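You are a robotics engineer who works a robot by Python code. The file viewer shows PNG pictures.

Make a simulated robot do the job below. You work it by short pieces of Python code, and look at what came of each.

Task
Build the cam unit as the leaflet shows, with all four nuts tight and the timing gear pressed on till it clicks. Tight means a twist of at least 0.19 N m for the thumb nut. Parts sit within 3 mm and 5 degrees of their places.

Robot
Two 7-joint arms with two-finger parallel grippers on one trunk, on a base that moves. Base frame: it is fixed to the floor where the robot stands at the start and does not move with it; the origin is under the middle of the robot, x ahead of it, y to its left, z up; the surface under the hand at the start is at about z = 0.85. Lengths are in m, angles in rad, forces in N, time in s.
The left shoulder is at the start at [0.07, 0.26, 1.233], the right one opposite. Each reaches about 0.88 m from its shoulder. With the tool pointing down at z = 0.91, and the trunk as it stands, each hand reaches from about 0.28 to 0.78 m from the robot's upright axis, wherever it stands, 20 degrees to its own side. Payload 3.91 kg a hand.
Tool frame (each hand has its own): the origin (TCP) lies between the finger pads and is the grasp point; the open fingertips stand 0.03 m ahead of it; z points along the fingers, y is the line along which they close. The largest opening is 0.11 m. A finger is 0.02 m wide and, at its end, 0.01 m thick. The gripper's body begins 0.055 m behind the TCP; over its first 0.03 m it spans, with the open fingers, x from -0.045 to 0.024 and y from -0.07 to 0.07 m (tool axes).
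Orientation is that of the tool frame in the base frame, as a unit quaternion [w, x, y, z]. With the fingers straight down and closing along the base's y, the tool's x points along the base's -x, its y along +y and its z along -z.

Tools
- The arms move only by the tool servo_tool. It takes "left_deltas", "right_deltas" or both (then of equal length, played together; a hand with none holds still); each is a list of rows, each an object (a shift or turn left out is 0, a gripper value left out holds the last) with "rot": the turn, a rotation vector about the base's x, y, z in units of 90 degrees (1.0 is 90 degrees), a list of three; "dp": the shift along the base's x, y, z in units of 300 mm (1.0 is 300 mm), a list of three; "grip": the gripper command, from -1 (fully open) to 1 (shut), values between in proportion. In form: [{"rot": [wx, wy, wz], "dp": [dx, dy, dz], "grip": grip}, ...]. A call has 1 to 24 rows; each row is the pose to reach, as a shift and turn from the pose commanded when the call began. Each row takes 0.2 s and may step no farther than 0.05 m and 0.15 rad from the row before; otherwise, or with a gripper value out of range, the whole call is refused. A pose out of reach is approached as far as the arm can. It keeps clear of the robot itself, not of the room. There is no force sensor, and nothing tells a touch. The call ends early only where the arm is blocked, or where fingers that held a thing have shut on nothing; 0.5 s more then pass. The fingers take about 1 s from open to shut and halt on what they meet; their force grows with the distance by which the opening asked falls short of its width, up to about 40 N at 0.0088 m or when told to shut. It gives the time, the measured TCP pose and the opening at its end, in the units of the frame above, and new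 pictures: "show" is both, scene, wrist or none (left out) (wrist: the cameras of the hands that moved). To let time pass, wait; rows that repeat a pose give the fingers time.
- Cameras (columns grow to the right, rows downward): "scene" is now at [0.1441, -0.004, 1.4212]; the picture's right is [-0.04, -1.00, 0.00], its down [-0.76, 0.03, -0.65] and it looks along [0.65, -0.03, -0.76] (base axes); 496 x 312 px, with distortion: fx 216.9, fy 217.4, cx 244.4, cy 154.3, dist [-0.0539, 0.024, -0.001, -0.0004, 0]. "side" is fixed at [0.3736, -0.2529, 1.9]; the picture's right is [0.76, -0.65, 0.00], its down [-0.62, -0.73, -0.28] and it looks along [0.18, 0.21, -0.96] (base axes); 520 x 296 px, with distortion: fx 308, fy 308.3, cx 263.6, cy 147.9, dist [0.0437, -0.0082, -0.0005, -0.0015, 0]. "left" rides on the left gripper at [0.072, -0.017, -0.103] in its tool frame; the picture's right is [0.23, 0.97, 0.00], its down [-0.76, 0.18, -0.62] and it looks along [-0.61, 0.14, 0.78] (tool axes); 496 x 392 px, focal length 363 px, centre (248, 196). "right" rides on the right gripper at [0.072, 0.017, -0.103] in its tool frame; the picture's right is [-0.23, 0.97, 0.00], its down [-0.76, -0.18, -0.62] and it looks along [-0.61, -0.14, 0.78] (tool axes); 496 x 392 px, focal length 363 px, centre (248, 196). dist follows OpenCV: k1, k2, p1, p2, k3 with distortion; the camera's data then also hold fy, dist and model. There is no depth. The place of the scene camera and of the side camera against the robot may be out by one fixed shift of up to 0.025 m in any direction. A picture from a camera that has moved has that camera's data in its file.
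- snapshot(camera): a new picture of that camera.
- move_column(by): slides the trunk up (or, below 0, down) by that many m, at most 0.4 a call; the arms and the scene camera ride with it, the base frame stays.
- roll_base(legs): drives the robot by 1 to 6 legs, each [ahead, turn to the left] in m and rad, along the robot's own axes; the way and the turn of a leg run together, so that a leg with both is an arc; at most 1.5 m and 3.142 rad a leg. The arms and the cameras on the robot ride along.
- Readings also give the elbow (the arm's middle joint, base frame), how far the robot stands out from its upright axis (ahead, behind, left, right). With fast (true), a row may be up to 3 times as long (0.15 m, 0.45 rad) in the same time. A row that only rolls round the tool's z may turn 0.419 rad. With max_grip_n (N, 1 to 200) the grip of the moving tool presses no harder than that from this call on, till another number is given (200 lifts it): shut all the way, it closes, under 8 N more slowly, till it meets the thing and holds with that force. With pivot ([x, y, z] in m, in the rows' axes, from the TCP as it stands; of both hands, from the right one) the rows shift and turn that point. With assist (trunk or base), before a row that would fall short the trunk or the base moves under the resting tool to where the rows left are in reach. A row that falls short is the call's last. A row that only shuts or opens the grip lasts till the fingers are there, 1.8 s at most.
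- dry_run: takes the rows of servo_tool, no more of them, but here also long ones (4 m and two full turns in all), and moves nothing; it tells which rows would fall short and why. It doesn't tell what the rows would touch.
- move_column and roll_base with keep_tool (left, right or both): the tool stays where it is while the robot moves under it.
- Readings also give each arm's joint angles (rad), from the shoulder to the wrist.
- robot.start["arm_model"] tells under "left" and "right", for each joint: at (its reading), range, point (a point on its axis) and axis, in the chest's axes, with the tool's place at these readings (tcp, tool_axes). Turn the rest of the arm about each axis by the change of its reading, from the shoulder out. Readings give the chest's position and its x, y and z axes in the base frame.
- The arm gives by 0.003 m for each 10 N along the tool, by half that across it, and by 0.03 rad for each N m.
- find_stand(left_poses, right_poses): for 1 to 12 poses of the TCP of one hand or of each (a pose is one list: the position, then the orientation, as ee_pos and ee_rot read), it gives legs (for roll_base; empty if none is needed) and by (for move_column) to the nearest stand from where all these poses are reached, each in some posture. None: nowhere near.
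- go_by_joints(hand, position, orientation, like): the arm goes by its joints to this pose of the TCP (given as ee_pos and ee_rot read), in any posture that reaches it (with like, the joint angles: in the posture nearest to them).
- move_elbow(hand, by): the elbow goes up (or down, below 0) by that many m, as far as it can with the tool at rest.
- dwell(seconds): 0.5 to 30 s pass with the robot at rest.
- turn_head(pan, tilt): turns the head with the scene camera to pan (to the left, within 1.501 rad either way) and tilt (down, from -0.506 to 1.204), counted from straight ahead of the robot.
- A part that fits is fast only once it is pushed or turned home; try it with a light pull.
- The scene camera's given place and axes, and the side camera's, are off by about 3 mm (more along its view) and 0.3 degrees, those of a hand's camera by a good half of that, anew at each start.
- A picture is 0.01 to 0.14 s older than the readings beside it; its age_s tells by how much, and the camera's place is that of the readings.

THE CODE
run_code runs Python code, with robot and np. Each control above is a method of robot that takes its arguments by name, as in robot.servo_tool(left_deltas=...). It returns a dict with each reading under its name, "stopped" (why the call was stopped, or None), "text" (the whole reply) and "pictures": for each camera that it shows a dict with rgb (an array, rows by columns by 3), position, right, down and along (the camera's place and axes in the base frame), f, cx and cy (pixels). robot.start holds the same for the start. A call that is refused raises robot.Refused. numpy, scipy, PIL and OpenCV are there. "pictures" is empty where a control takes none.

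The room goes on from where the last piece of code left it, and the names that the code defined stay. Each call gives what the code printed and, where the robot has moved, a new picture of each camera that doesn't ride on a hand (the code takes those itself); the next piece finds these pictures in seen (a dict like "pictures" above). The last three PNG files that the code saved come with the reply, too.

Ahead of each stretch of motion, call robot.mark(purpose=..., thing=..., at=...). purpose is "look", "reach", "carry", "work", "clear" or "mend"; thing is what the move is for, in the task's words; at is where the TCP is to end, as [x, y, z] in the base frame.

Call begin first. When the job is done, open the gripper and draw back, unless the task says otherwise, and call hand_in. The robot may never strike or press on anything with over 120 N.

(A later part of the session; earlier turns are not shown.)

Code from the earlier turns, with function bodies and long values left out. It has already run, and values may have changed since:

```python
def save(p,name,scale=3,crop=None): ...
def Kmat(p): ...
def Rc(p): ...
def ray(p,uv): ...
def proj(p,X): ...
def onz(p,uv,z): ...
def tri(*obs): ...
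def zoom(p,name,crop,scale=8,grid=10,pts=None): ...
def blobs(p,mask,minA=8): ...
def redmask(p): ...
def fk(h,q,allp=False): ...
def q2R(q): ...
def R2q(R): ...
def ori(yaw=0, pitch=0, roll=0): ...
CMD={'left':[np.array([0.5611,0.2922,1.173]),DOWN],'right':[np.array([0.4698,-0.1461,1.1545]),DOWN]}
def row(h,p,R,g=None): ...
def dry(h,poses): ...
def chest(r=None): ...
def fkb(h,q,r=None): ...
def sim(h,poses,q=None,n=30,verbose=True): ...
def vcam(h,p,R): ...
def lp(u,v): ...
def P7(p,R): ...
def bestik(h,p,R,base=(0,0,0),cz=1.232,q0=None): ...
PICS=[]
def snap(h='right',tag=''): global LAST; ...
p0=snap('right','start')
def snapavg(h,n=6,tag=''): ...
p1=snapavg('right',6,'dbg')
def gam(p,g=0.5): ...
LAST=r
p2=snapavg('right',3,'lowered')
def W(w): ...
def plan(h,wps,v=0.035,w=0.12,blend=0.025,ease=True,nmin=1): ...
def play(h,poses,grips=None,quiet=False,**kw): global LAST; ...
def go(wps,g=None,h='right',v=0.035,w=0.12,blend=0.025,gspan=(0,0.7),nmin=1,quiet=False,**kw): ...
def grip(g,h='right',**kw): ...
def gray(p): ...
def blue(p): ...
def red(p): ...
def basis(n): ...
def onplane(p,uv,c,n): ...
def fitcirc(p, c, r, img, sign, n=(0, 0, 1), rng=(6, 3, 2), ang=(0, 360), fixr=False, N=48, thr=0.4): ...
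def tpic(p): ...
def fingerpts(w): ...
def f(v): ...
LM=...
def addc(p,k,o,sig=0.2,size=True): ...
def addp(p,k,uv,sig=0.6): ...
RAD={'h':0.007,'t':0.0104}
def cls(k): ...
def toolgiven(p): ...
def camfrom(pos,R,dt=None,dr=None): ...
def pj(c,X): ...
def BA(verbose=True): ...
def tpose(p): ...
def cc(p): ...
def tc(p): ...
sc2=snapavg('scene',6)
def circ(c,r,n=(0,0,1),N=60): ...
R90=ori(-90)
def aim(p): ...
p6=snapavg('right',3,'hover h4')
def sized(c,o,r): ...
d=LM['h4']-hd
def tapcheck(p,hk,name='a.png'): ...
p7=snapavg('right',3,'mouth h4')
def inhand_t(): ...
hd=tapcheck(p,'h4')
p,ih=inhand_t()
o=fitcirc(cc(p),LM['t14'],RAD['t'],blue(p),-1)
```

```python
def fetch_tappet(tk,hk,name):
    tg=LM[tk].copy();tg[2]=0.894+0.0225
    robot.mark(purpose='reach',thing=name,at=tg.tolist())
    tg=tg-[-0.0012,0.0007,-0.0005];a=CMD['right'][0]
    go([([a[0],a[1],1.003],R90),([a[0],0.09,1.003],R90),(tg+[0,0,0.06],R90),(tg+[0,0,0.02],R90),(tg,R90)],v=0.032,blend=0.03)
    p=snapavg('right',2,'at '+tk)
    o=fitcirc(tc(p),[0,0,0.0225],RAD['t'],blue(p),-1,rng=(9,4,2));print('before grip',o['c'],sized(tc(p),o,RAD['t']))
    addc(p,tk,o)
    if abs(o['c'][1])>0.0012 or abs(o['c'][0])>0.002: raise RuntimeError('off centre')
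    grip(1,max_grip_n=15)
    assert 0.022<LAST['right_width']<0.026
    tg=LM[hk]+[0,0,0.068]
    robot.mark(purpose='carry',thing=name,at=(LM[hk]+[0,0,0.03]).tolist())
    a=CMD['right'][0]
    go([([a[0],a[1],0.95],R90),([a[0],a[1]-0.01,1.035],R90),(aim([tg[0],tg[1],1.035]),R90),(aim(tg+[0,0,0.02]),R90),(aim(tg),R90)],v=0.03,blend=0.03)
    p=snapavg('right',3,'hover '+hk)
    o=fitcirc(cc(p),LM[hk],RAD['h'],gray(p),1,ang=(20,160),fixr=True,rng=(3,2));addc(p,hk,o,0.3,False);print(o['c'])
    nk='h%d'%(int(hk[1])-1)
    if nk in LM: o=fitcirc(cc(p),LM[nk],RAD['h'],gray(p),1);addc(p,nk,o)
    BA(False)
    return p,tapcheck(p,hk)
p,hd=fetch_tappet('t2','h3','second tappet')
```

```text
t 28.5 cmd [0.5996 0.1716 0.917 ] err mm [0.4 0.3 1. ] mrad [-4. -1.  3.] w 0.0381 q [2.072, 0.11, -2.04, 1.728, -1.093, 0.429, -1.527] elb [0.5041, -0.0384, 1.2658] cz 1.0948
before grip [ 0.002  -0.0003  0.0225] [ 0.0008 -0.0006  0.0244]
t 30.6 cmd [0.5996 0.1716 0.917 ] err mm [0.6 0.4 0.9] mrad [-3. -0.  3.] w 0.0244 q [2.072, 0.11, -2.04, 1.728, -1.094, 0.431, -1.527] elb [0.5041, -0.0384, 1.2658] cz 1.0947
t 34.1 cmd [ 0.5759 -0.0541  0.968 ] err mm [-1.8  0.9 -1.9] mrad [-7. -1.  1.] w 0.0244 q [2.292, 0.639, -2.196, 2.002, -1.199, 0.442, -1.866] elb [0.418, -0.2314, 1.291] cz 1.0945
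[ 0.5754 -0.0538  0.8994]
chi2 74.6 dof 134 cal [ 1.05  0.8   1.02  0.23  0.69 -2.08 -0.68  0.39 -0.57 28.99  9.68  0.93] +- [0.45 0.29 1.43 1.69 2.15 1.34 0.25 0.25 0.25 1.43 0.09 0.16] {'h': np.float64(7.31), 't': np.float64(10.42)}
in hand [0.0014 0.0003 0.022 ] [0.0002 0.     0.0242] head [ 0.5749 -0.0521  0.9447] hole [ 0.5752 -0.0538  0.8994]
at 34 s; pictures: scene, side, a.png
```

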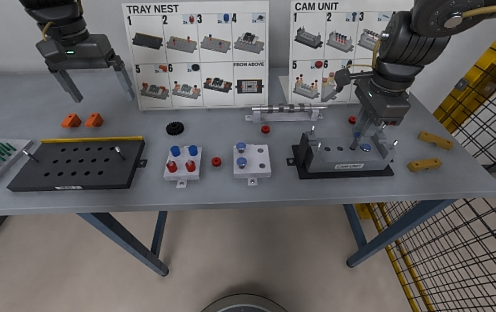

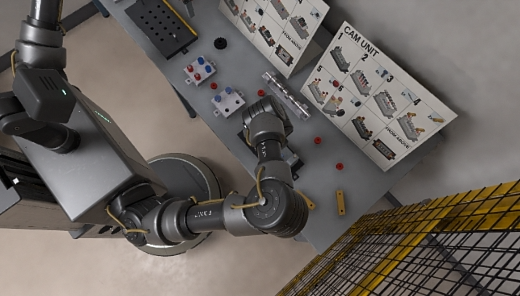

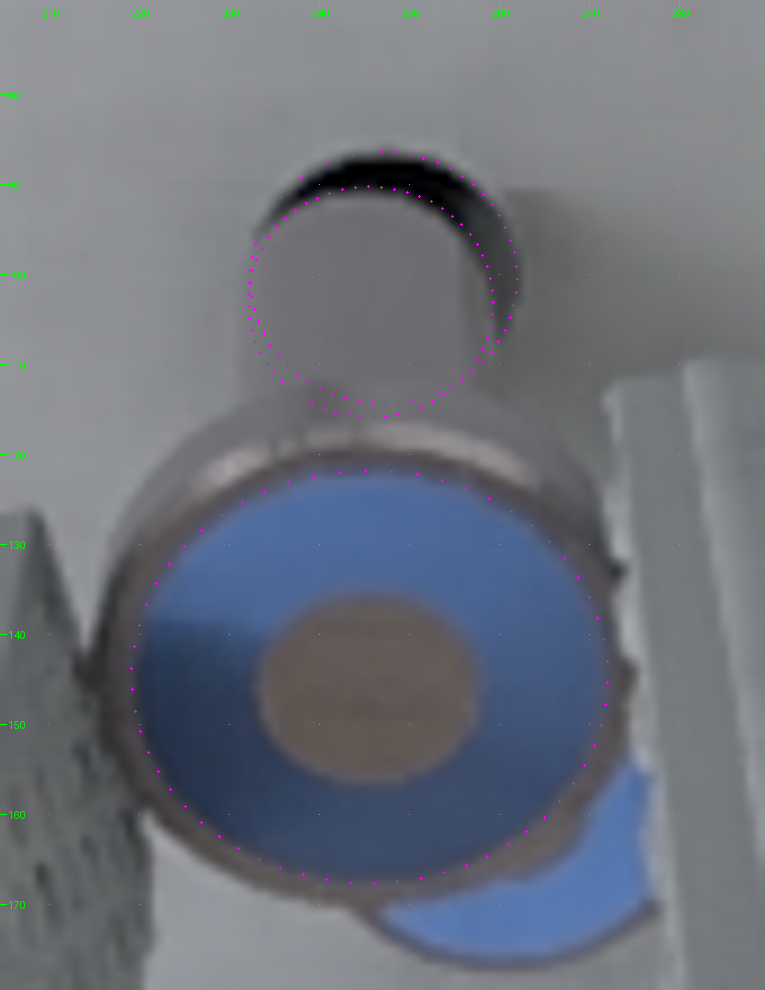

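```python
def tipfit(p):
    o=fitcirc(tc(p),[0,0,0.023],RAD['t'],blue(p),-1);ih=sized(tc(p),o,RAD['t'])
    pos,R=tpose(p);b=pos+R.apply(ih+[0,0,0.039])
    o=fitcirc(cc(p),b,0.0065,gray(p),-1,ang=(15,150),fixr=True,rng=(2.5,1.5))
    return ih,b,o['c']
for q in (p6,p7,p): print(tipfit(q))
print(LM['h4'],LM['h3'])
```

```text
(array([ 0.   , -0.   ,  0.022]), array([ 0.5763, -0.0864,  0.9124]), array([ 0.5764, -0.0861,  0.9124]))
(array([-0.0001, -0.    ,  0.0222]), array([ 0.5747, -0.0861,  0.9002]), array([ 0.5751, -0.0858,  0.9002]))
(array([0.0002, 0.    , 0.0242]), array([ 0.5747, -0.0536,  0.9035]), array([ 0.5742, -0.0532,  0.9035]))
[ 0.5755 -0.0857  0.8992] [ 0.5752 -0.0538  0.8994]
at 34 s; pictures: none, as the robot has not moved
```

```python
def insert_tappet(p,hk,name):
    ih,b,t=tipfit(p);d=LM[hk]-t;print('corr',d);assert np.abs(d[:2]).max()<0.0025
    _,i0=inhand_t();a=CMD['right'][0]+[d[0],d[1],0]
    robot.mark(purpose='carry',thing=name,at=(LM[hk]+[0,0,0.031]).tolist())
    play('right',[(a+[0,0,d[2]+z],R90) for z in (min(0.0025,-d[2]),0.001,-0.002,-0.006)])
    q,i1=inhand_t();print('slip',(i1-i0)*1000)
    if np.abs(i1-i0).max()>0.0005: save(q,'r.png',2);raise RuntimeError('slip')
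    go([([a[0],a[1],0.9305],R90)],v=0.01)
    q,i1=inhand_t();print('slip',(i1-i0)*1000)
    if np.abs(i1-i0).max()>0.001: save(q,'r.png',2);raise RuntimeError('slip')
    robot.mark(purpose='clear',thing=name,at=(CMD['right'][0]+[0,0,0.07]).tolist())
    grip(W(0.038))
    q=snap('right','placed '+hk);k='t1'+hk[1];LM[k]=LM[hk]+[0,0,.005]
    o=fitcirc(cc(q),LM[k],RAD['t'],blue(q),-1);addc(q,k,o);print('placed',sized(cc(q),o,RAD['t']));save(q,'r.png',2)
insert_tappet(p,'h3','second tappet')
def fetch_tappet(tk,hk,name):
    tg=LM[tk].copy();tg[2]=0.894+0.0215
    robot.mark(purpose='reach',thing=name,at=tg.tolist())
    tg=tg-[-0.0006,0.0003,0.0];a=CMD['right'][0]
    go([([a[0],a[1],1.003],R90),([a[0],0.09,1.003],R90),(tg+[0,0,0.06],R90),(tg+[0,0,0.02],R90),(tg,R90)],v=0.032,blend=0.03)
    p=snapavg('right',2,'at '+tk)
    o=fitcirc(tc(p),[0,0,0.0215],RAD['t'],blue(p),-1,rng=(9,4,2));s=sized(tc(p),o,RAD['t']);print('before grip',o['c'],s)
    addc(p,tk,o)
    if abs(s[1])>0.0014 or abs(s[0])>0.0025: raise RuntimeError('off centre')
    grip(1,max_grip_n=15)
    assert 0.022<LAST['right_width']<0.026
    tg=LM[hk]+[0,0,0.068]
    robot.mark(purpose='carry',thing=name,at=(LM[hk]+[0,0,0.03]).tolist())
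    a=CMD['right'][0]
    go([([a[0],a[1],0.95],R90),([a[0],a[1]-0.01,1.035],R90),(aim([tg[0],tg[1],1.035]),R90),(aim(tg+[0,0,0.02]),R90),(aim(tg),R90)],v=0.03,blend=0.03)
    p=snapavg('right',3,'hover '+hk)
    o=fitcirc(cc(p),LM[hk],RAD['h'],gray(p),1,ang=(20,160),fixr=True,rng=(3,2));addc(p,hk,o,0.3,False);print(o['c'])
    nk='h%d'%(int(hk[1])-1)
    if nk in LM: o=fitcirc(cc(p),LM[nk],RAD['h'],gray(p),1);addc(p,nk,o)
    BA(False)
    return p,tapcheck(p,hk)
p,hd=fetch_tappet('t3','h2','third tappet');print(tipfit(p),LM['h2'])
```

```text
corr [ 0.0011 -0.0006 -0.0041]
t 35.2 cmd [ 0.5769 -0.0547  0.9578] err mm [-0.4  0.4 -0.8] mrad [-6. -0.  1.] w 0.0244 q [2.272, 0.642, -2.199, 2.004, -1.19, 0.421, -1.864] elb [0.4233, -0.2307, 1.2839] cz 1.0945
slip [-0.0118 -0.008   0.    ]
t 36.4 cmd [ 0.5769 -0.0547  0.9305] err mm [-0.5  1.4 -1.5] mrad [-7. -1.  1.] w 0.0244 q [2.213, 0.648, -2.206, 2.019, -1.164, 0.353, -1.848] elb [0.4365, -0.2352, 1.2714] cz 1.0945
slip [-0.0338  0.0007  0.    ]
t 37.2 cmd [ 0.5769 -0.0547  0.9305] err mm [ 0.9  1.4 -0.4] mrad [0. 0. 3.] w 0.0381 q [2.213, 0.649, -2.204, 2.014, -1.164, 0.36, -1.854] elb [0.4365, -0.2352, 1.2714] cz 1.0945
placed [ 0.5766 -0.0535  0.9038]
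t 40.6 cmd [0.5488 0.2217 0.9155] err mm [-1.4  0.9  0.6] mrad [0. 0. 3.] w 0.0381 q [2.072, 0.014, -1.953, 1.824, -1.086, 0.394, -1.321] elb [0.502, -0.0003, 1.2632] cz 1.0944
before grip [-0.0013  0.0005  0.0215] [-0.0012  0.0005  0.0214]
t 42.5 cmd [0.5488 0.2217 0.9155] err mm [-0.9  0.9  1. ] mrad [0. 0. 3.] w 0.0239 q [2.072, 0.014, -1.953, 1.82, -1.087, 0.396, -1.323] elb [0.502, -0.0003, 1.2632] cz 1.0943
t 46.3 cmd [ 0.5756 -0.0223  0.9679] err mm [ 0.2  0.7 -2.1] mrad [3. 0. 1.] w 0.0239 q [2.264, 0.579, -2.147, 1.995, -1.189, 0.45, -1.796] elb [0.4311, -0.2109, 1.2898] cz 1.0917
[ 0.5742 -0.021   0.8993]
chi2 96.5 dof 160 cal [ 1.11  0.75  1.   -0.26  0.3  -1.92 -0.66  0.49 -0.5  28.98  9.68  0.93] +- [0.45 0.29 1.43 1.65 2.12 1.29 0.22 0.22 0.22 1.43 0.09 0.15] {'h': np.float64(7.31), 't': np.float64(10.39)}
in hand [-0.0007  0.      0.022 ] [-0.0006  0.      0.022 ] head [ 0.5759 -0.0229  0.945 ] hole [ 0.5749 -0.0217  0.8995]
(array([-0.0006,  0.    ,  0.022 ]), array([ 0.576 , -0.0229,  0.9061]), array([ 0.5757, -0.0226,  0.9061])) [ 0.5749 -0.0217  0.8995]
at 46 s; pictures: scene, side, r.png, a.png
```

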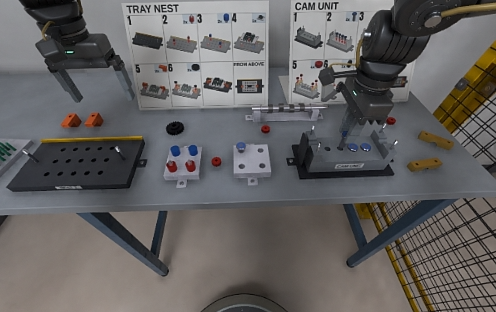

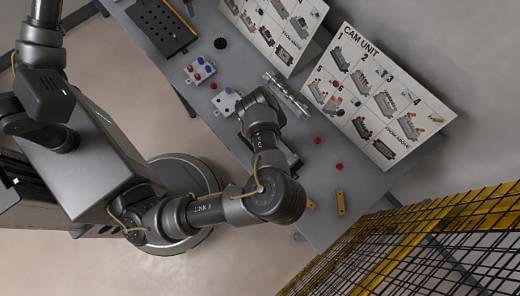

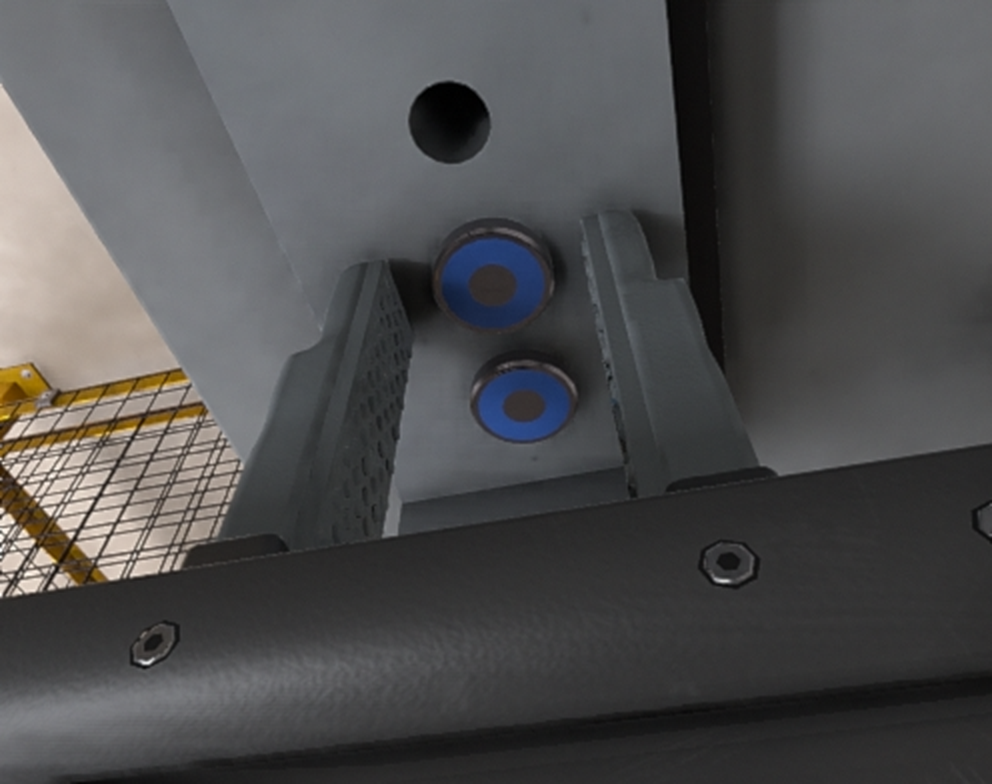

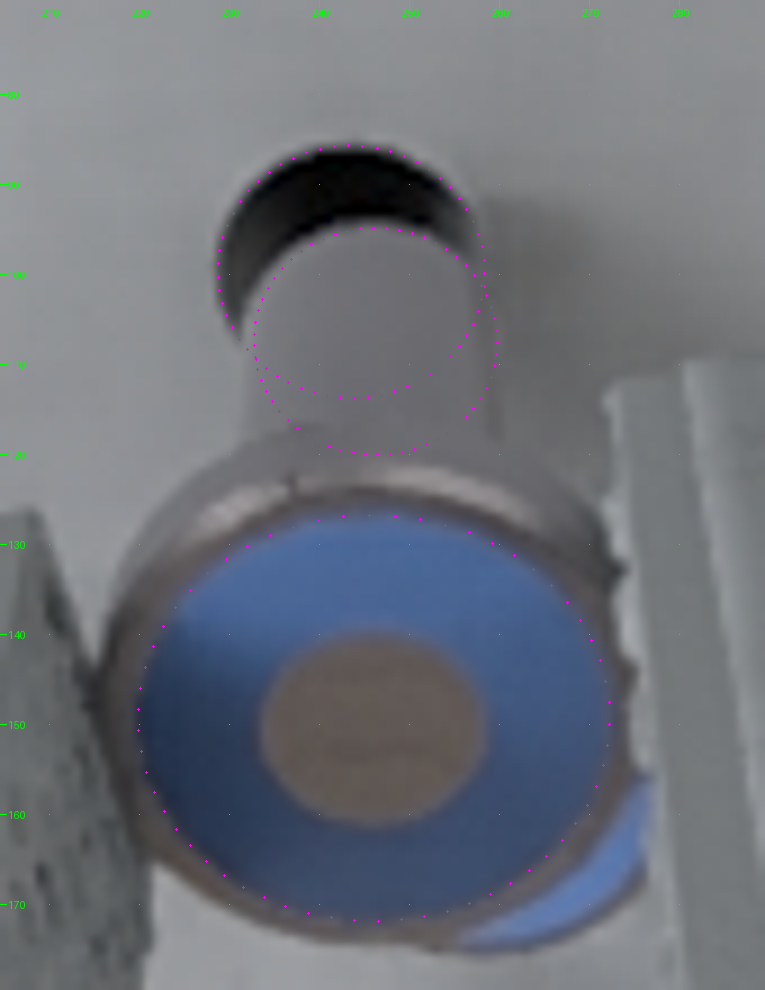

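```python
insert_tappet(p,'h2','third tappet')
p,hd=fetch_tappet('t4','h1','fourth tappet');print(tipfit(p),LM['h1']);save(p,'b.png',2)
```

```text
corr [-0.0008  0.0009 -0.0066]
t 47.5 cmd [ 0.5748 -0.0214  0.9553] err mm [ 2.   0.1 -1. ] mrad [3. 0. 1.] w 0.0239 q [2.239, 0.583, -2.147, 2.011, -1.176, 0.419, -1.78] elb [0.4376, -0.2134, 1.2821] cz 1.0917
slip [0.0014 0.0314 0.    ]
t 48.6 cmd [ 0.5748 -0.0214  0.9305] err mm [ 0.6 -1.5 -0.8] mrad [ 3. -3.  3.] w 0.0239 q [2.187, 0.59, -2.155, 2.026, -1.155, 0.354, -1.768] elb [0.4461, -0.2133, 1.2693] cz 1.0917
slip [-0.0109  0.0161  0.    ]
t 49.4 cmd [ 0.5748 -0.0214  0.9305] err mm [ 0.6 -1.4  0.1] mrad [ 1. -4.  3.] w 0.0383 q [2.187, 0.59, -2.155, 2.028, -1.155, 0.354, -1.766] elb [0.4461, -0.2133, 1.2693] cz 1.0916
placed [ 0.5758 -0.0218  0.9051]
t 52.5 cmd [0.5985 0.222  0.9155] err mm [-0.4  0.7 -2.2] mrad [-1.  1.  3.] w 0.0383 q [2.046, -0.012, -2.009, 1.623, -1.105, 0.452, -1.494] elb [0.5072, 0.0072, 1.2549] cz 1.0946
before grip [-0.002   0.0012  0.0215] [-0.0009  0.0014  0.0198]
Traceback (most recent call last):
  File "code34", line 3, in <module>
    p,hd=fetch_tappet('t4','h1','fourth tappet');print(tipfit(p),LM['h1']);save(p,'b.png',2)
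         ~~~~~~~~~~~~^^^^^^^^^^^^^^^^^^^^^^^^^^^
  File "code33", line 25, in fetch_tappet
    if abs(s[1])>0.0014 or abs(s[0])>0.0025: raise RuntimeError('off centre')
                                             ^^^^^^^^^^^^^^^^^^^^^^^^^^^^^^^^
RuntimeError: off centre
at 53 s; pictures: scene, side, r.png
```

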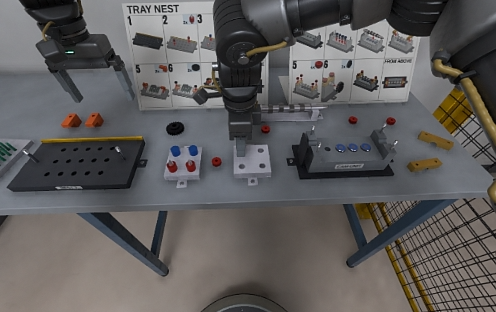

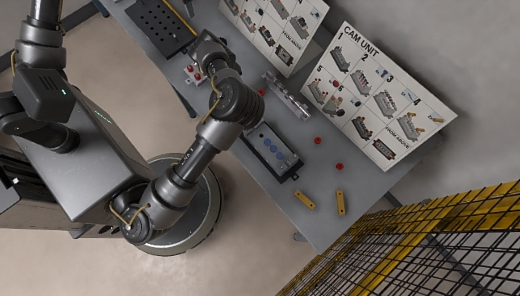

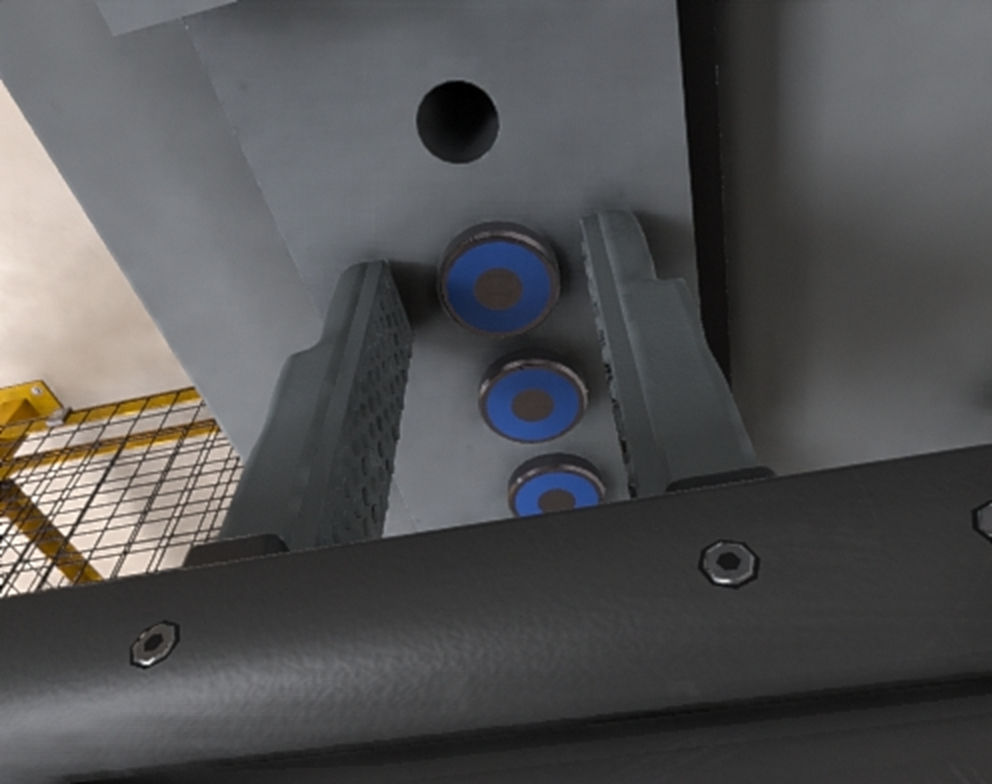

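```python
a=CMD['right'][0]+[0.0011,-0.0007,0.002]
play('right',[(a,R90),(a,R90)],[W(0.032),1],max_grip_n=15)
assert 0.022<LAST['right_width']<0.026
hk='h1';tg=LM[hk]+[0,0,0.068]
robot.mark(purpose='carry',thing='fourth tappet',at=(LM[hk]+[0,0,0.03]).tolist())
go([([a[0],a[1],0.95],R90),([a[0],a[1]-0.01,1.035],R90),(aim([tg[0],tg[1],1.035]),R90),(aim(tg+[0,0,0.02]),R90),(aim(tg),R90)],v=0.03,blend=0.03)
p=snapavg('right',3,'hover '+hk)
o=fitcirc(cc(p),LM[hk],RAD['h'],gray(p),1,ang=(20,160),fixr=True,rng=(3,2));addc(p,hk,o,0.3,False);print(o['c'])
BA(False);tapcheck(p,hk);print(tipfit(p),LM['h1']);save(p,'b.png',2)
```

```text
t 54.4 cmd [0.5996 0.2213 0.9175] err mm [ 0.4  0.7 -2. ] mrad [-1.  1.  3.] w 0.024 q [2.049, -0.01, -2.009, 1.618, -1.107, 0.457, -1.501] elb [0.5061, 0.0094, 1.2583] cz 1.0946
t 57.7 cmd [0.5751 0.0099 0.9684] err mm [ 0.8  0.5 -0.2] mrad [1. 1. 6.] w 0.024 q [2.244, 0.511, -2.105, 1.993, -1.173, 0.457, -1.717] elb [0.4473, -0.1834, 1.2926] cz 1.0941
[0.5747 0.0102 0.8999]
chi2 122.4 dof 183 cal [ 1.15  0.8   1.04 -0.13 -0.24 -1.37 -0.64  0.42 -0.47 28.94  9.68  0.92] +- [0.45 0.28 1.43 1.63 2.1  1.23 0.2  0.2  0.2  1.43 0.09 0.15] {'h': np.float64(7.3), 't': np.float64(10.39)}
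in hand [0.0003 0.0001 0.022 ] [-0.0001  0.      0.0227] head [0.5748 0.0108 0.946 ] hole [0.5746 0.0103 0.9   ]
(array([-0.0001,  0.    ,  0.0227]), array([0.5746, 0.0105, 0.9063]), array([0.5743, 0.0107, 0.9063])) [0.5746 0.0103 0.9   ]
at 58 s; pictures: scene, side, a.png, b.png
```

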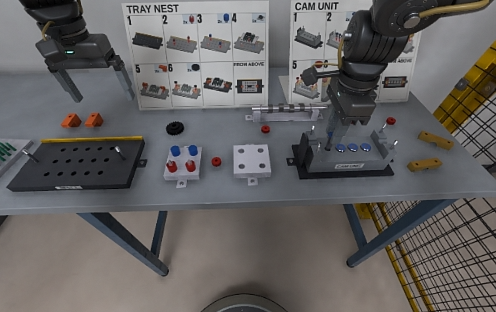

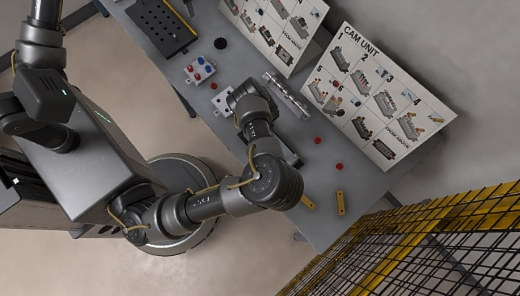

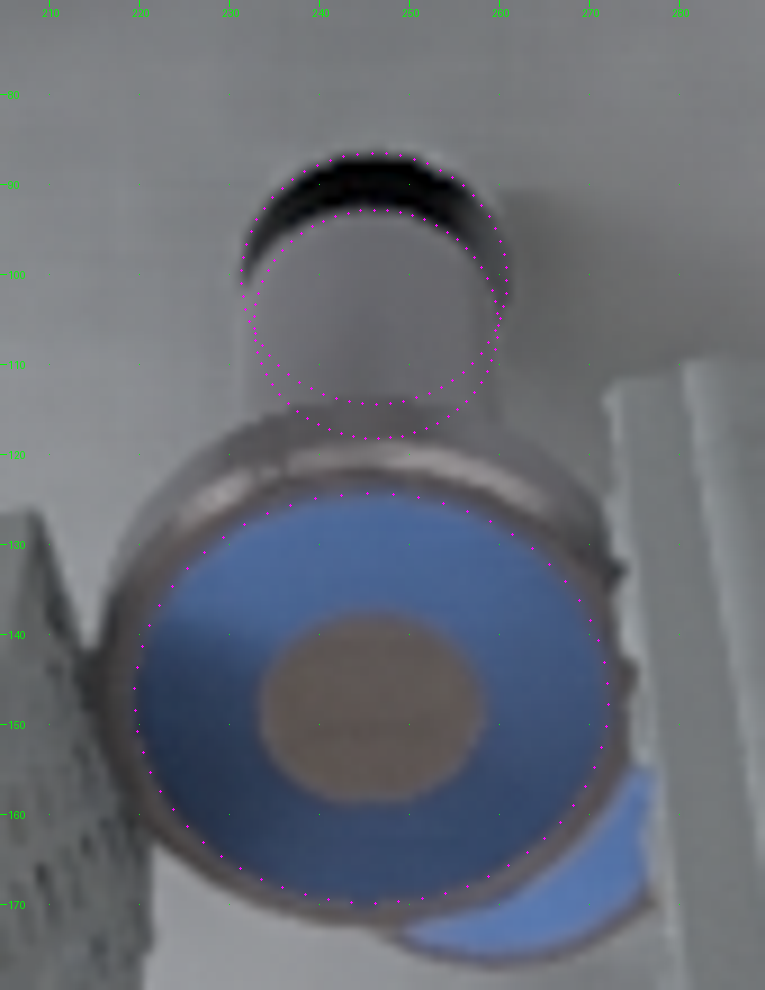

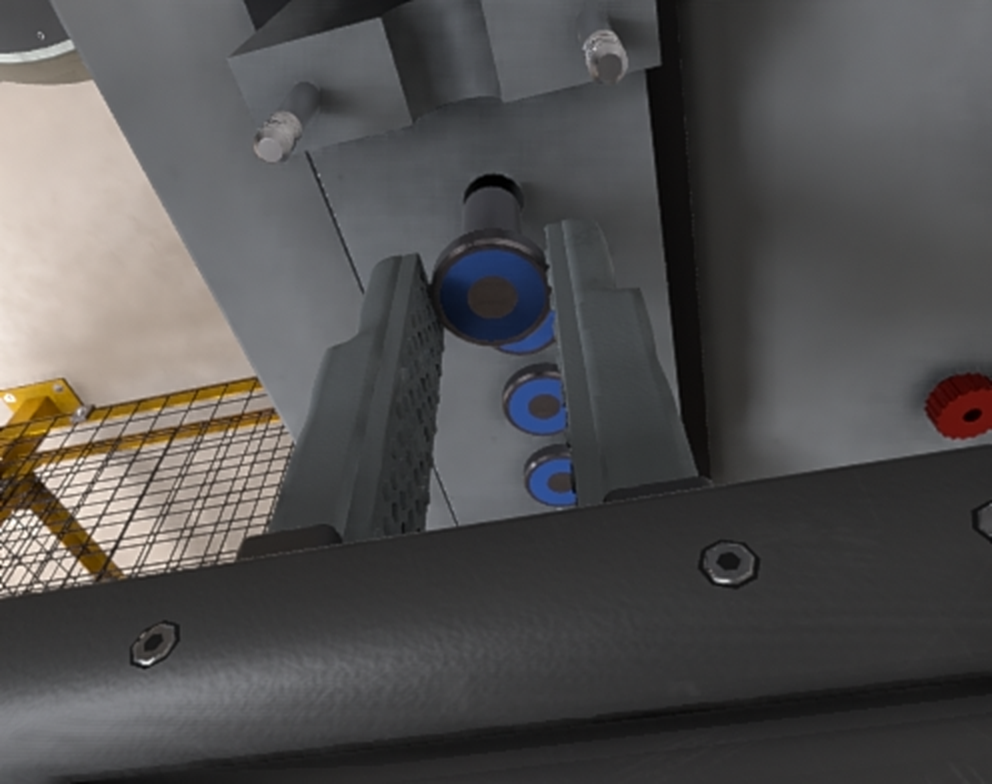

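```python
ph1=p
insert_tappet(p,'h1','fourth tappet');ph1b=PICS[-1]
zoom(gam(ph1,.7),'a.png',(105,0,345,95),6)
zoom(gam(p2,.7),'b.png',(125,25,260,195),7)
```

```text
corr [ 0.0003 -0.0004 -0.0063]
t 58.9 cmd [0.5754 0.0095 0.9561] err mm [ 1.  -0.5 -0.7] mrad [1. 1. 6.] w 0.024 q [2.218, 0.515, -2.112, 1.998, -1.164, 0.428, -1.714] elb [0.449, -0.186, 1.287] cz 1.0941
slip [-0.0315  0.0214  0.    ]
t 59.9 cmd [0.5754 0.0095 0.9305] err mm [-0.6 -0.5 -1.8] mrad [ 4. -1.  7.] w 0.024 q [2.182, 0.513, -2.142, 2.021, -1.121, 0.365, -1.695] elb [0.4571, -0.1886, 1.2744] cz 1.0918
slip [-0.0684  0.0233  0.    ]
t 60.7 cmd [0.5754 0.0095 0.9305] err mm [-1.5  0.5 -0.6] mrad [3. 0. 7.] w 0.0383 q [2.18, 0.515, -2.142, 2.023, -1.121, 0.365, -1.693] elb [0.4571, -0.1886, 1.2744] cz 1.0918
placed [0.5752 0.0102 0.9046]
at 61 s; pictures: scene, side, r.png, a.png, b.png
```

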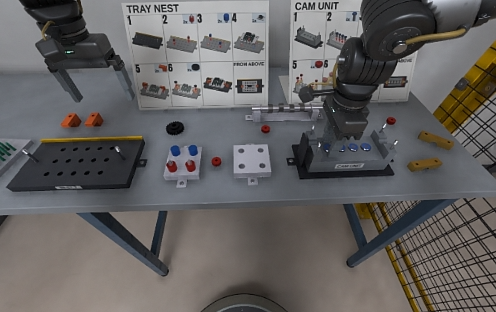

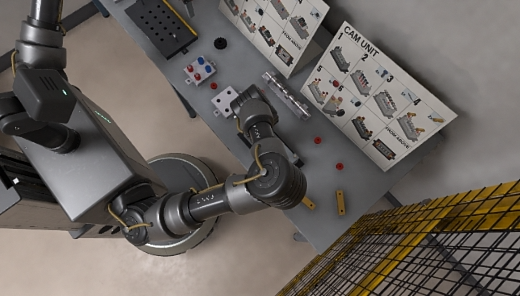

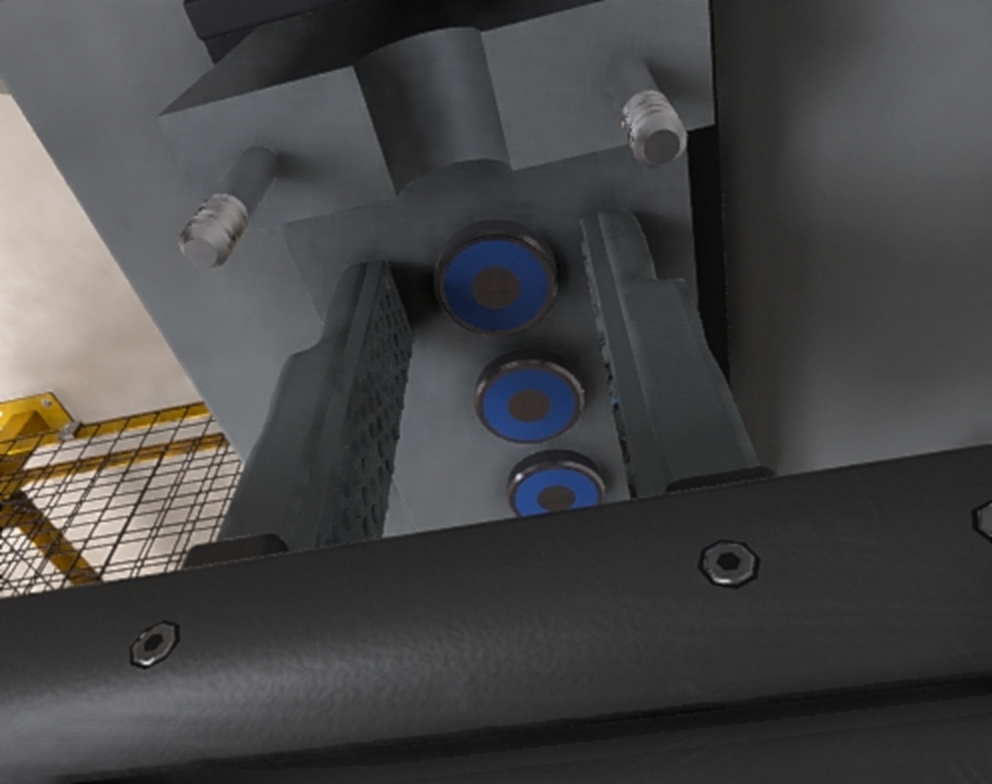

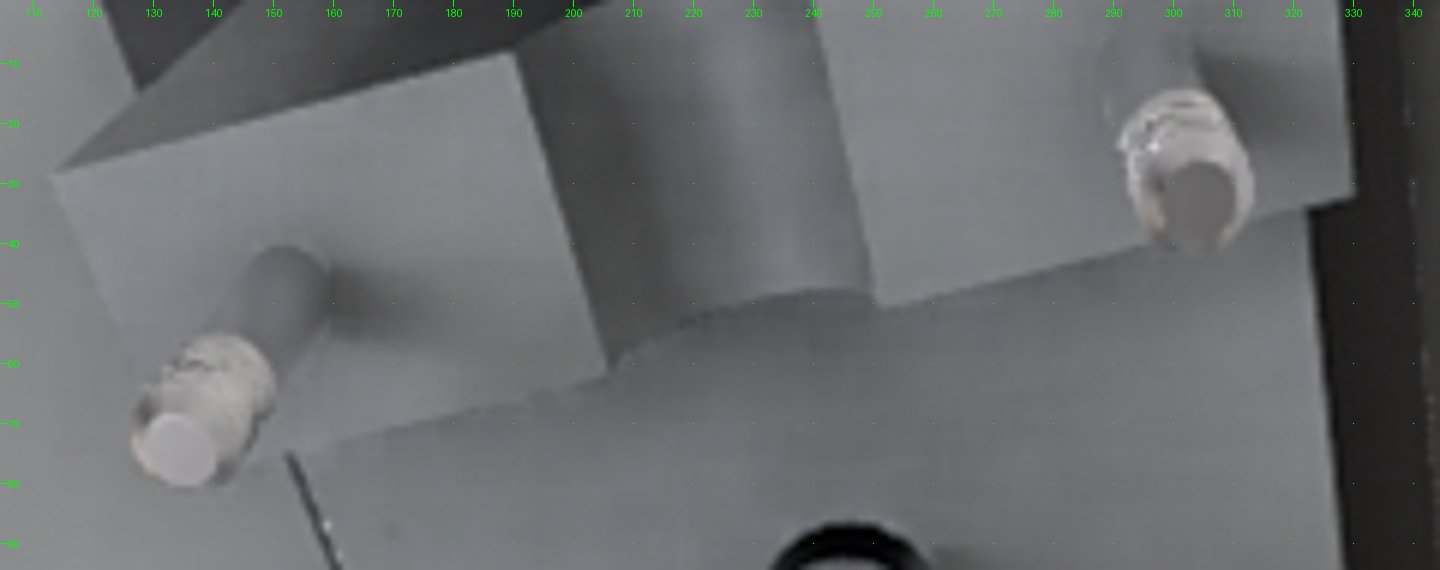

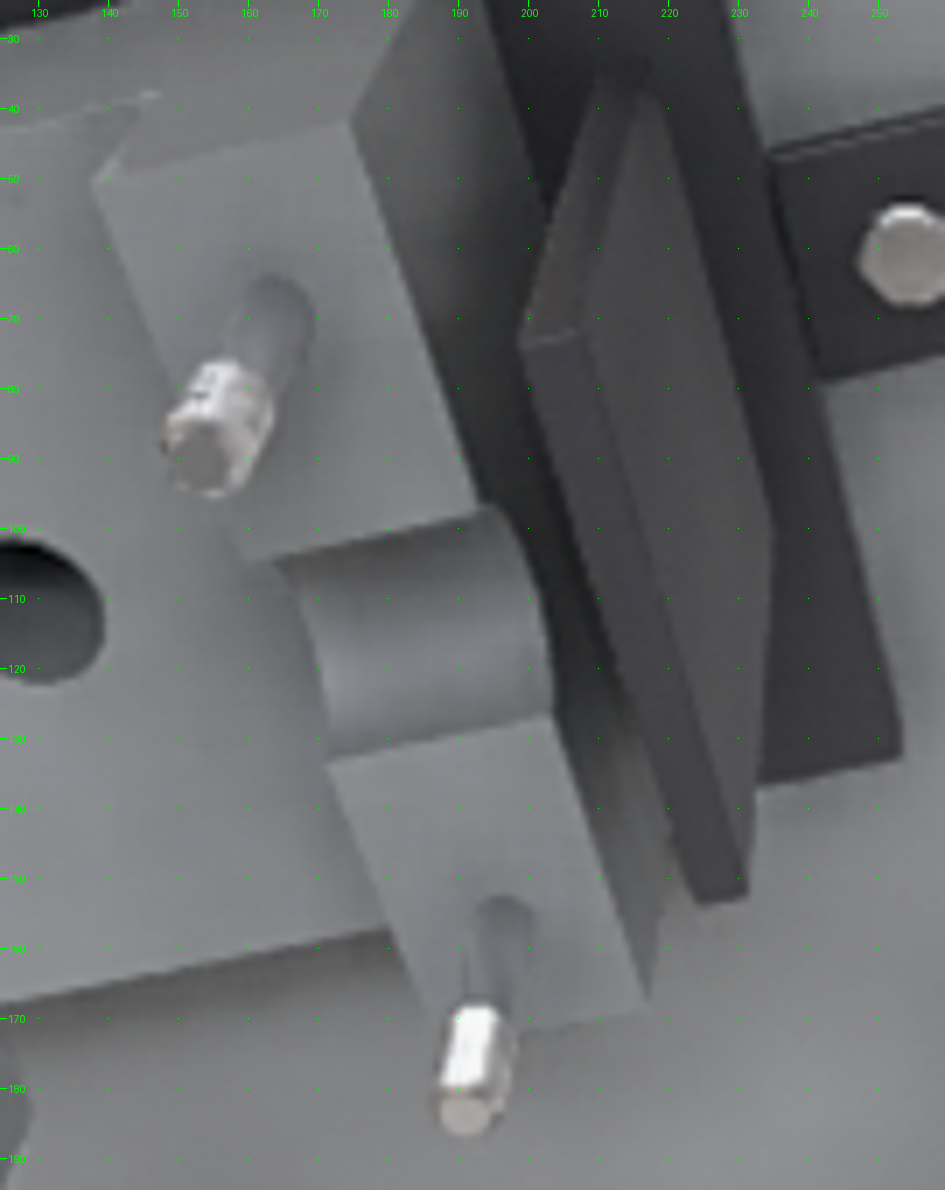

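```python
def st(p,lo=None,hi=None,crop=None):
    a=(p['rgb'] if isinstance(p,dict) else p).astype(float);return (a-lo)/(hi-lo)*255
zoom(st(ph1b,30,170),'a.png',(70,0,365,140),5)
zoom(st(p1,60,170),'b.png',(0,0,250,140),6)
zoom(st(p0,60,170),'c.png',(255,25,496,175),6)
```

```text
at 61 s; pictures: a.png, b.png, c.png
```

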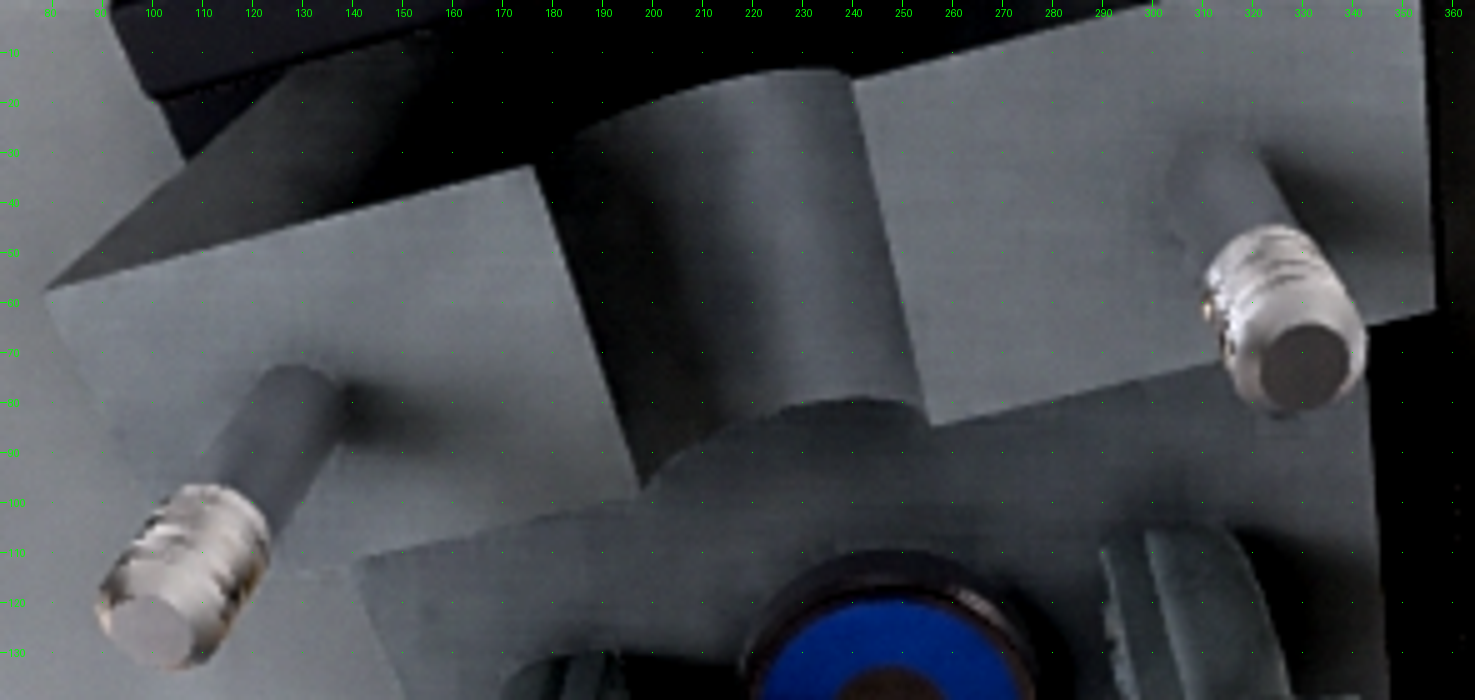

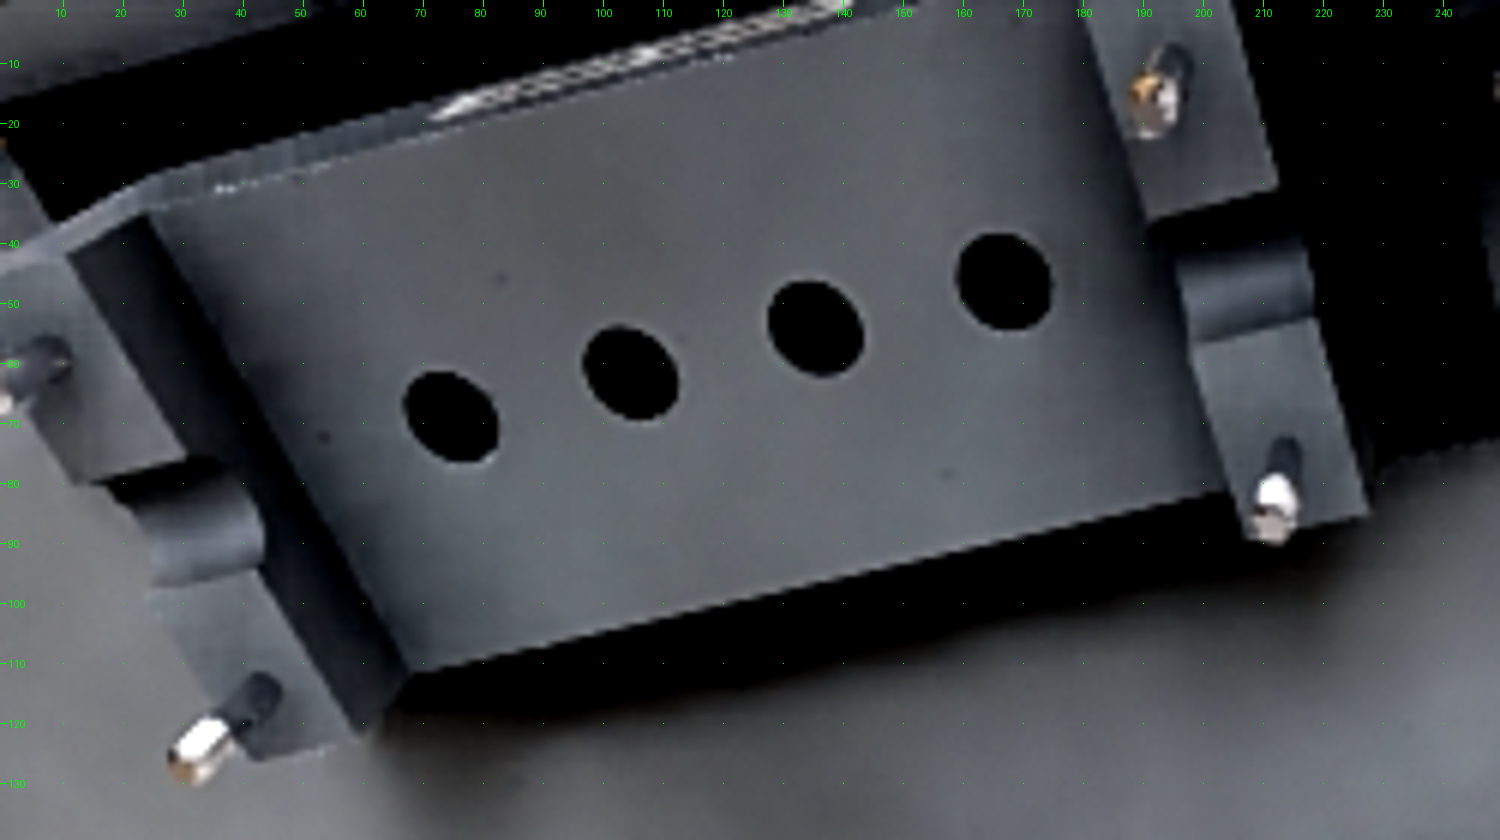

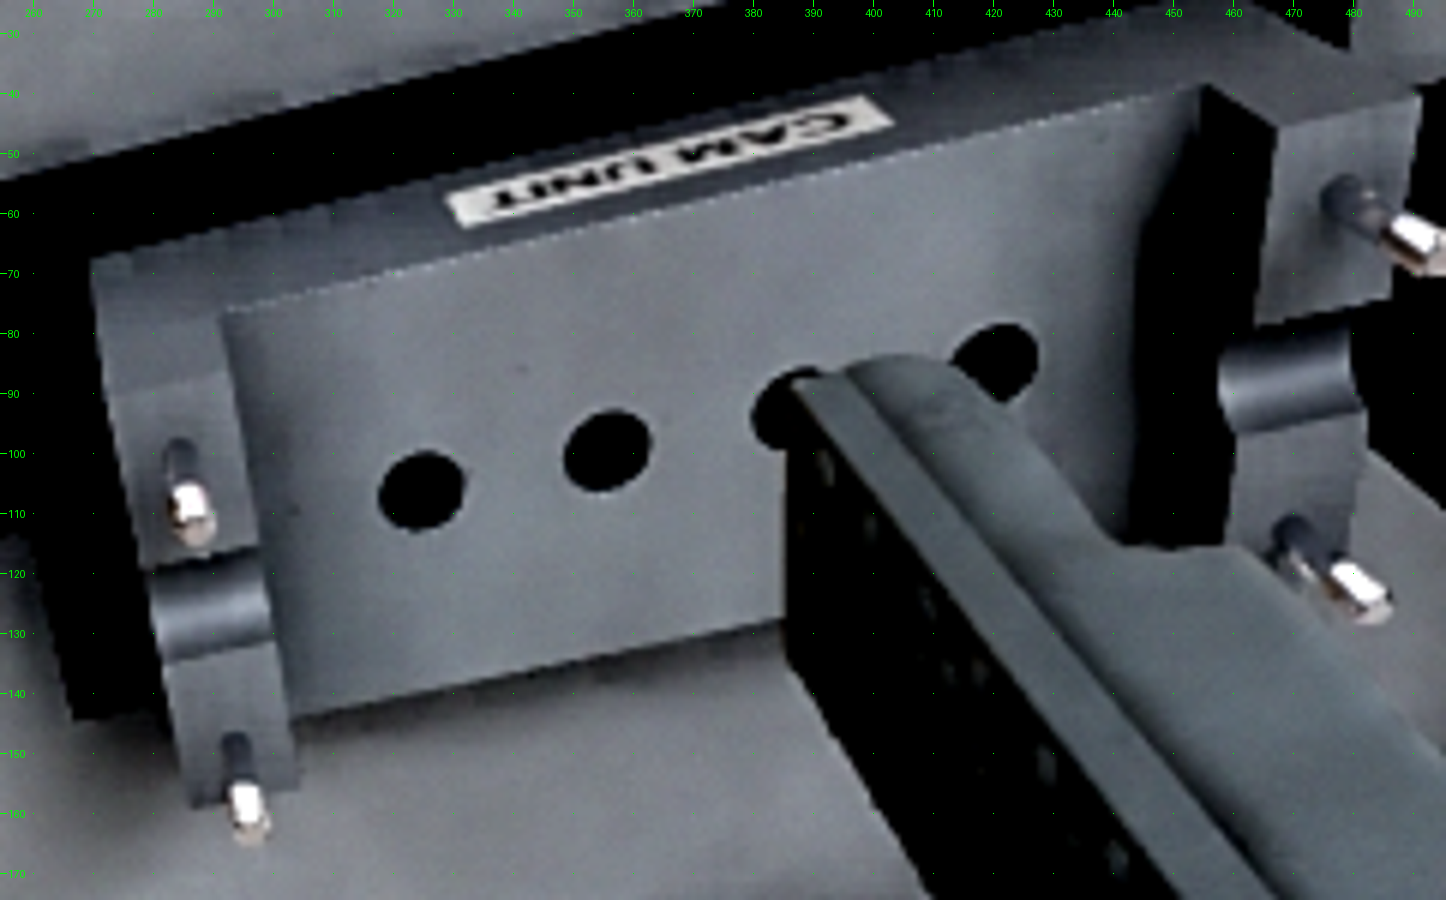

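```python
def addL(k,*obs,sig=0.5):
    for p,uv in obs: addp(p,k,uv,sig)
    if k not in LM: LM[k]=tri(*[(cc(p),uv) for p,uv in obs])[0]
addL('sLN',(ph1b,(99.7,125.7)),(ph1,(134.5,74.3)),(p2,(153.2,90)),(p1,(190.8,18.8)))
addL('sLF',(ph1b,(330.2,73)),(ph1,(304.4,32.6)),(p2,(190.8,183.5)),(p1,(211.4,87.3)),(p0,(483.3,125.6)))
addL('sRF',(p0,(296,162.8)),(p1,(30.3,127.6)))
addL('aLNo',(ph1b,(176.3,32.2)),(ph1,(190,7.8)),(p2,(193.2,97.3)),(p1,(212.5,30.5)),(p0,(486.2,74)))
addL('aLFo',(ph1b,(240,15.7)),(p2,(203.5,126.6)),(p1,(218.6,52.2)),(p0,(482.3,92.7)))
addL('aLFi',(ph1b,(255.7,84.8)),(ph1,(250.7,50.8)),(p2,(171.3,133.8)),(p1,(197.8,57.3)),(p0,(460.8,97.3)))
addL('aLNi',(ph1b,(197.8,98.3)),(ph1,(206.2,61.8)),(p1,(190.8,36.3)),(p0,(463.3,78.6)))
addL('aRNi',(p1,(30.7,75.7)),(p0,(297.5,115.2)));addL('aRFi',(p1,(42.3,93.7)),(p0,(300,131)))
addL('wLNo',(ph1b,(78.5,57.5)),(ph1,(113.3,28.5)),(p2,(174.5,41.5)),(p0,(491.2,40.5)))
BA()
c0,c1,c2=cc(p0),cc(p1),cc(p2)
print('plate',tri((c2,(199,73.8)),(cc(ph1b),(100,20))))
print('sRN',onz(c0,(287.3,112.3),LM['sLF'][2]))
zoom(gam(p0,.8),'a.png',(355,170,445,235),12);zoom(gam(p2,.8),'b.png',(155,195,415,280),6);zoom(gam(sc2,.8),'c.png',(240,95,335,135),14)
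```

```text
chi2 140.4 dof 233 cal [ 0.94  0.81  1.03 -0.15  0.71 -1.05 -0.7   0.4  -0.47 28.87  9.66  0.88] +- [0.38 0.26 1.43 1.46 1.81 1.14 0.2  0.2  0.2  1.43 0.09 0.15] {'h': np.float64(7.31), 't': np.float64(10.38)}
aLFi [583.7  40.2 923.6] [0.23 0.31 1.57]
aLFo [583.7  60.1 922.8] [0.25 0.29 1.59]
aLNi [565.2  40.  923.4] [0.23 0.31 1.58]
aLNo [565.1  60.  923.1] [0.22 0.27 1.55]
aRFi [ 584.9 -116.   922. ] [0.53 0.66 1.85]
aRNi [ 566.4 -116.   922.9] [0.48 0.64 1.83]
h1 [574.6  10.2 899.7] [0.19 0.3  1.56]
h2 [574.9 -21.8 899.4] [0.19 0.32 1.56]
h3 [575.2 -53.8 899.3] [0.19 0.32 1.54]
h4 [575.5 -85.8 899. ] [0.23 0.41 1.59]
sLF [602.4  50.  951.6] [0.28 0.31 1.55]
sLN [546.3  49.7 952.1] [0.22 0.28 1.5 ]
sRF [ 603.8 -126.   950.6] [0.58 0.7  1.8 ]
t1 [548.6 171.8 894. ] [0.22 0.32 1.49]
t11 [574.5   9.9 904.6] [0.28 0.7  1.84]
t12 [575.8 -21.9 905.1] [0.46 0.79 1.86]
t13 [576.6 -53.4 904.3] [0.46 0.79 1.86]
t14 [575.4 -86.  904.3] [0.27 0.7  1.84]
t2 [598.6 172.2 893.9] [0.22 0.31 1.49]
t3 [548.4 221.8 895. ] [0.3  0.4  1.67]
t4 [598.1 222.  894.6] [0.28 0.36 1.51]
wLNo [534.5  59.7 922.9] [0.23 0.28 1.53]
22 at t3 pos-cmd [-1.08  0.81 -0.07] rot-cmd [-0.9 -2.3  3.5]
23 hover h2 pos-cmd [ 0.39 -0.09 -0.87] rot-cmd [ 0.4 -0.5  4.1]
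27 placed h2 pos-cmd [-0.38 -0.49 -0.03] rot-cmd [ 3.  -4.   4.7]
28 at t4 pos-cmd [-1.78  1.1  -1.02] rot-cmd [-2.4  1.2  4.8]
29 hover h1 pos-cmd [-0.34  0.57 -0.35] rot-cmd [2.7 2.4 5.5]
33 placed h1 pos-cmd [-1.84  0.13 -0.37] rot-cmd [ 3.9 -4.2  6.5]
plate (array([0.5497, 0.0691, 0.9331]), [0.01, 0.01])
sRN [ 0.5468 -0.1256  0.9516]
at 61 s; pictures: a.png, b.png, c.png
```

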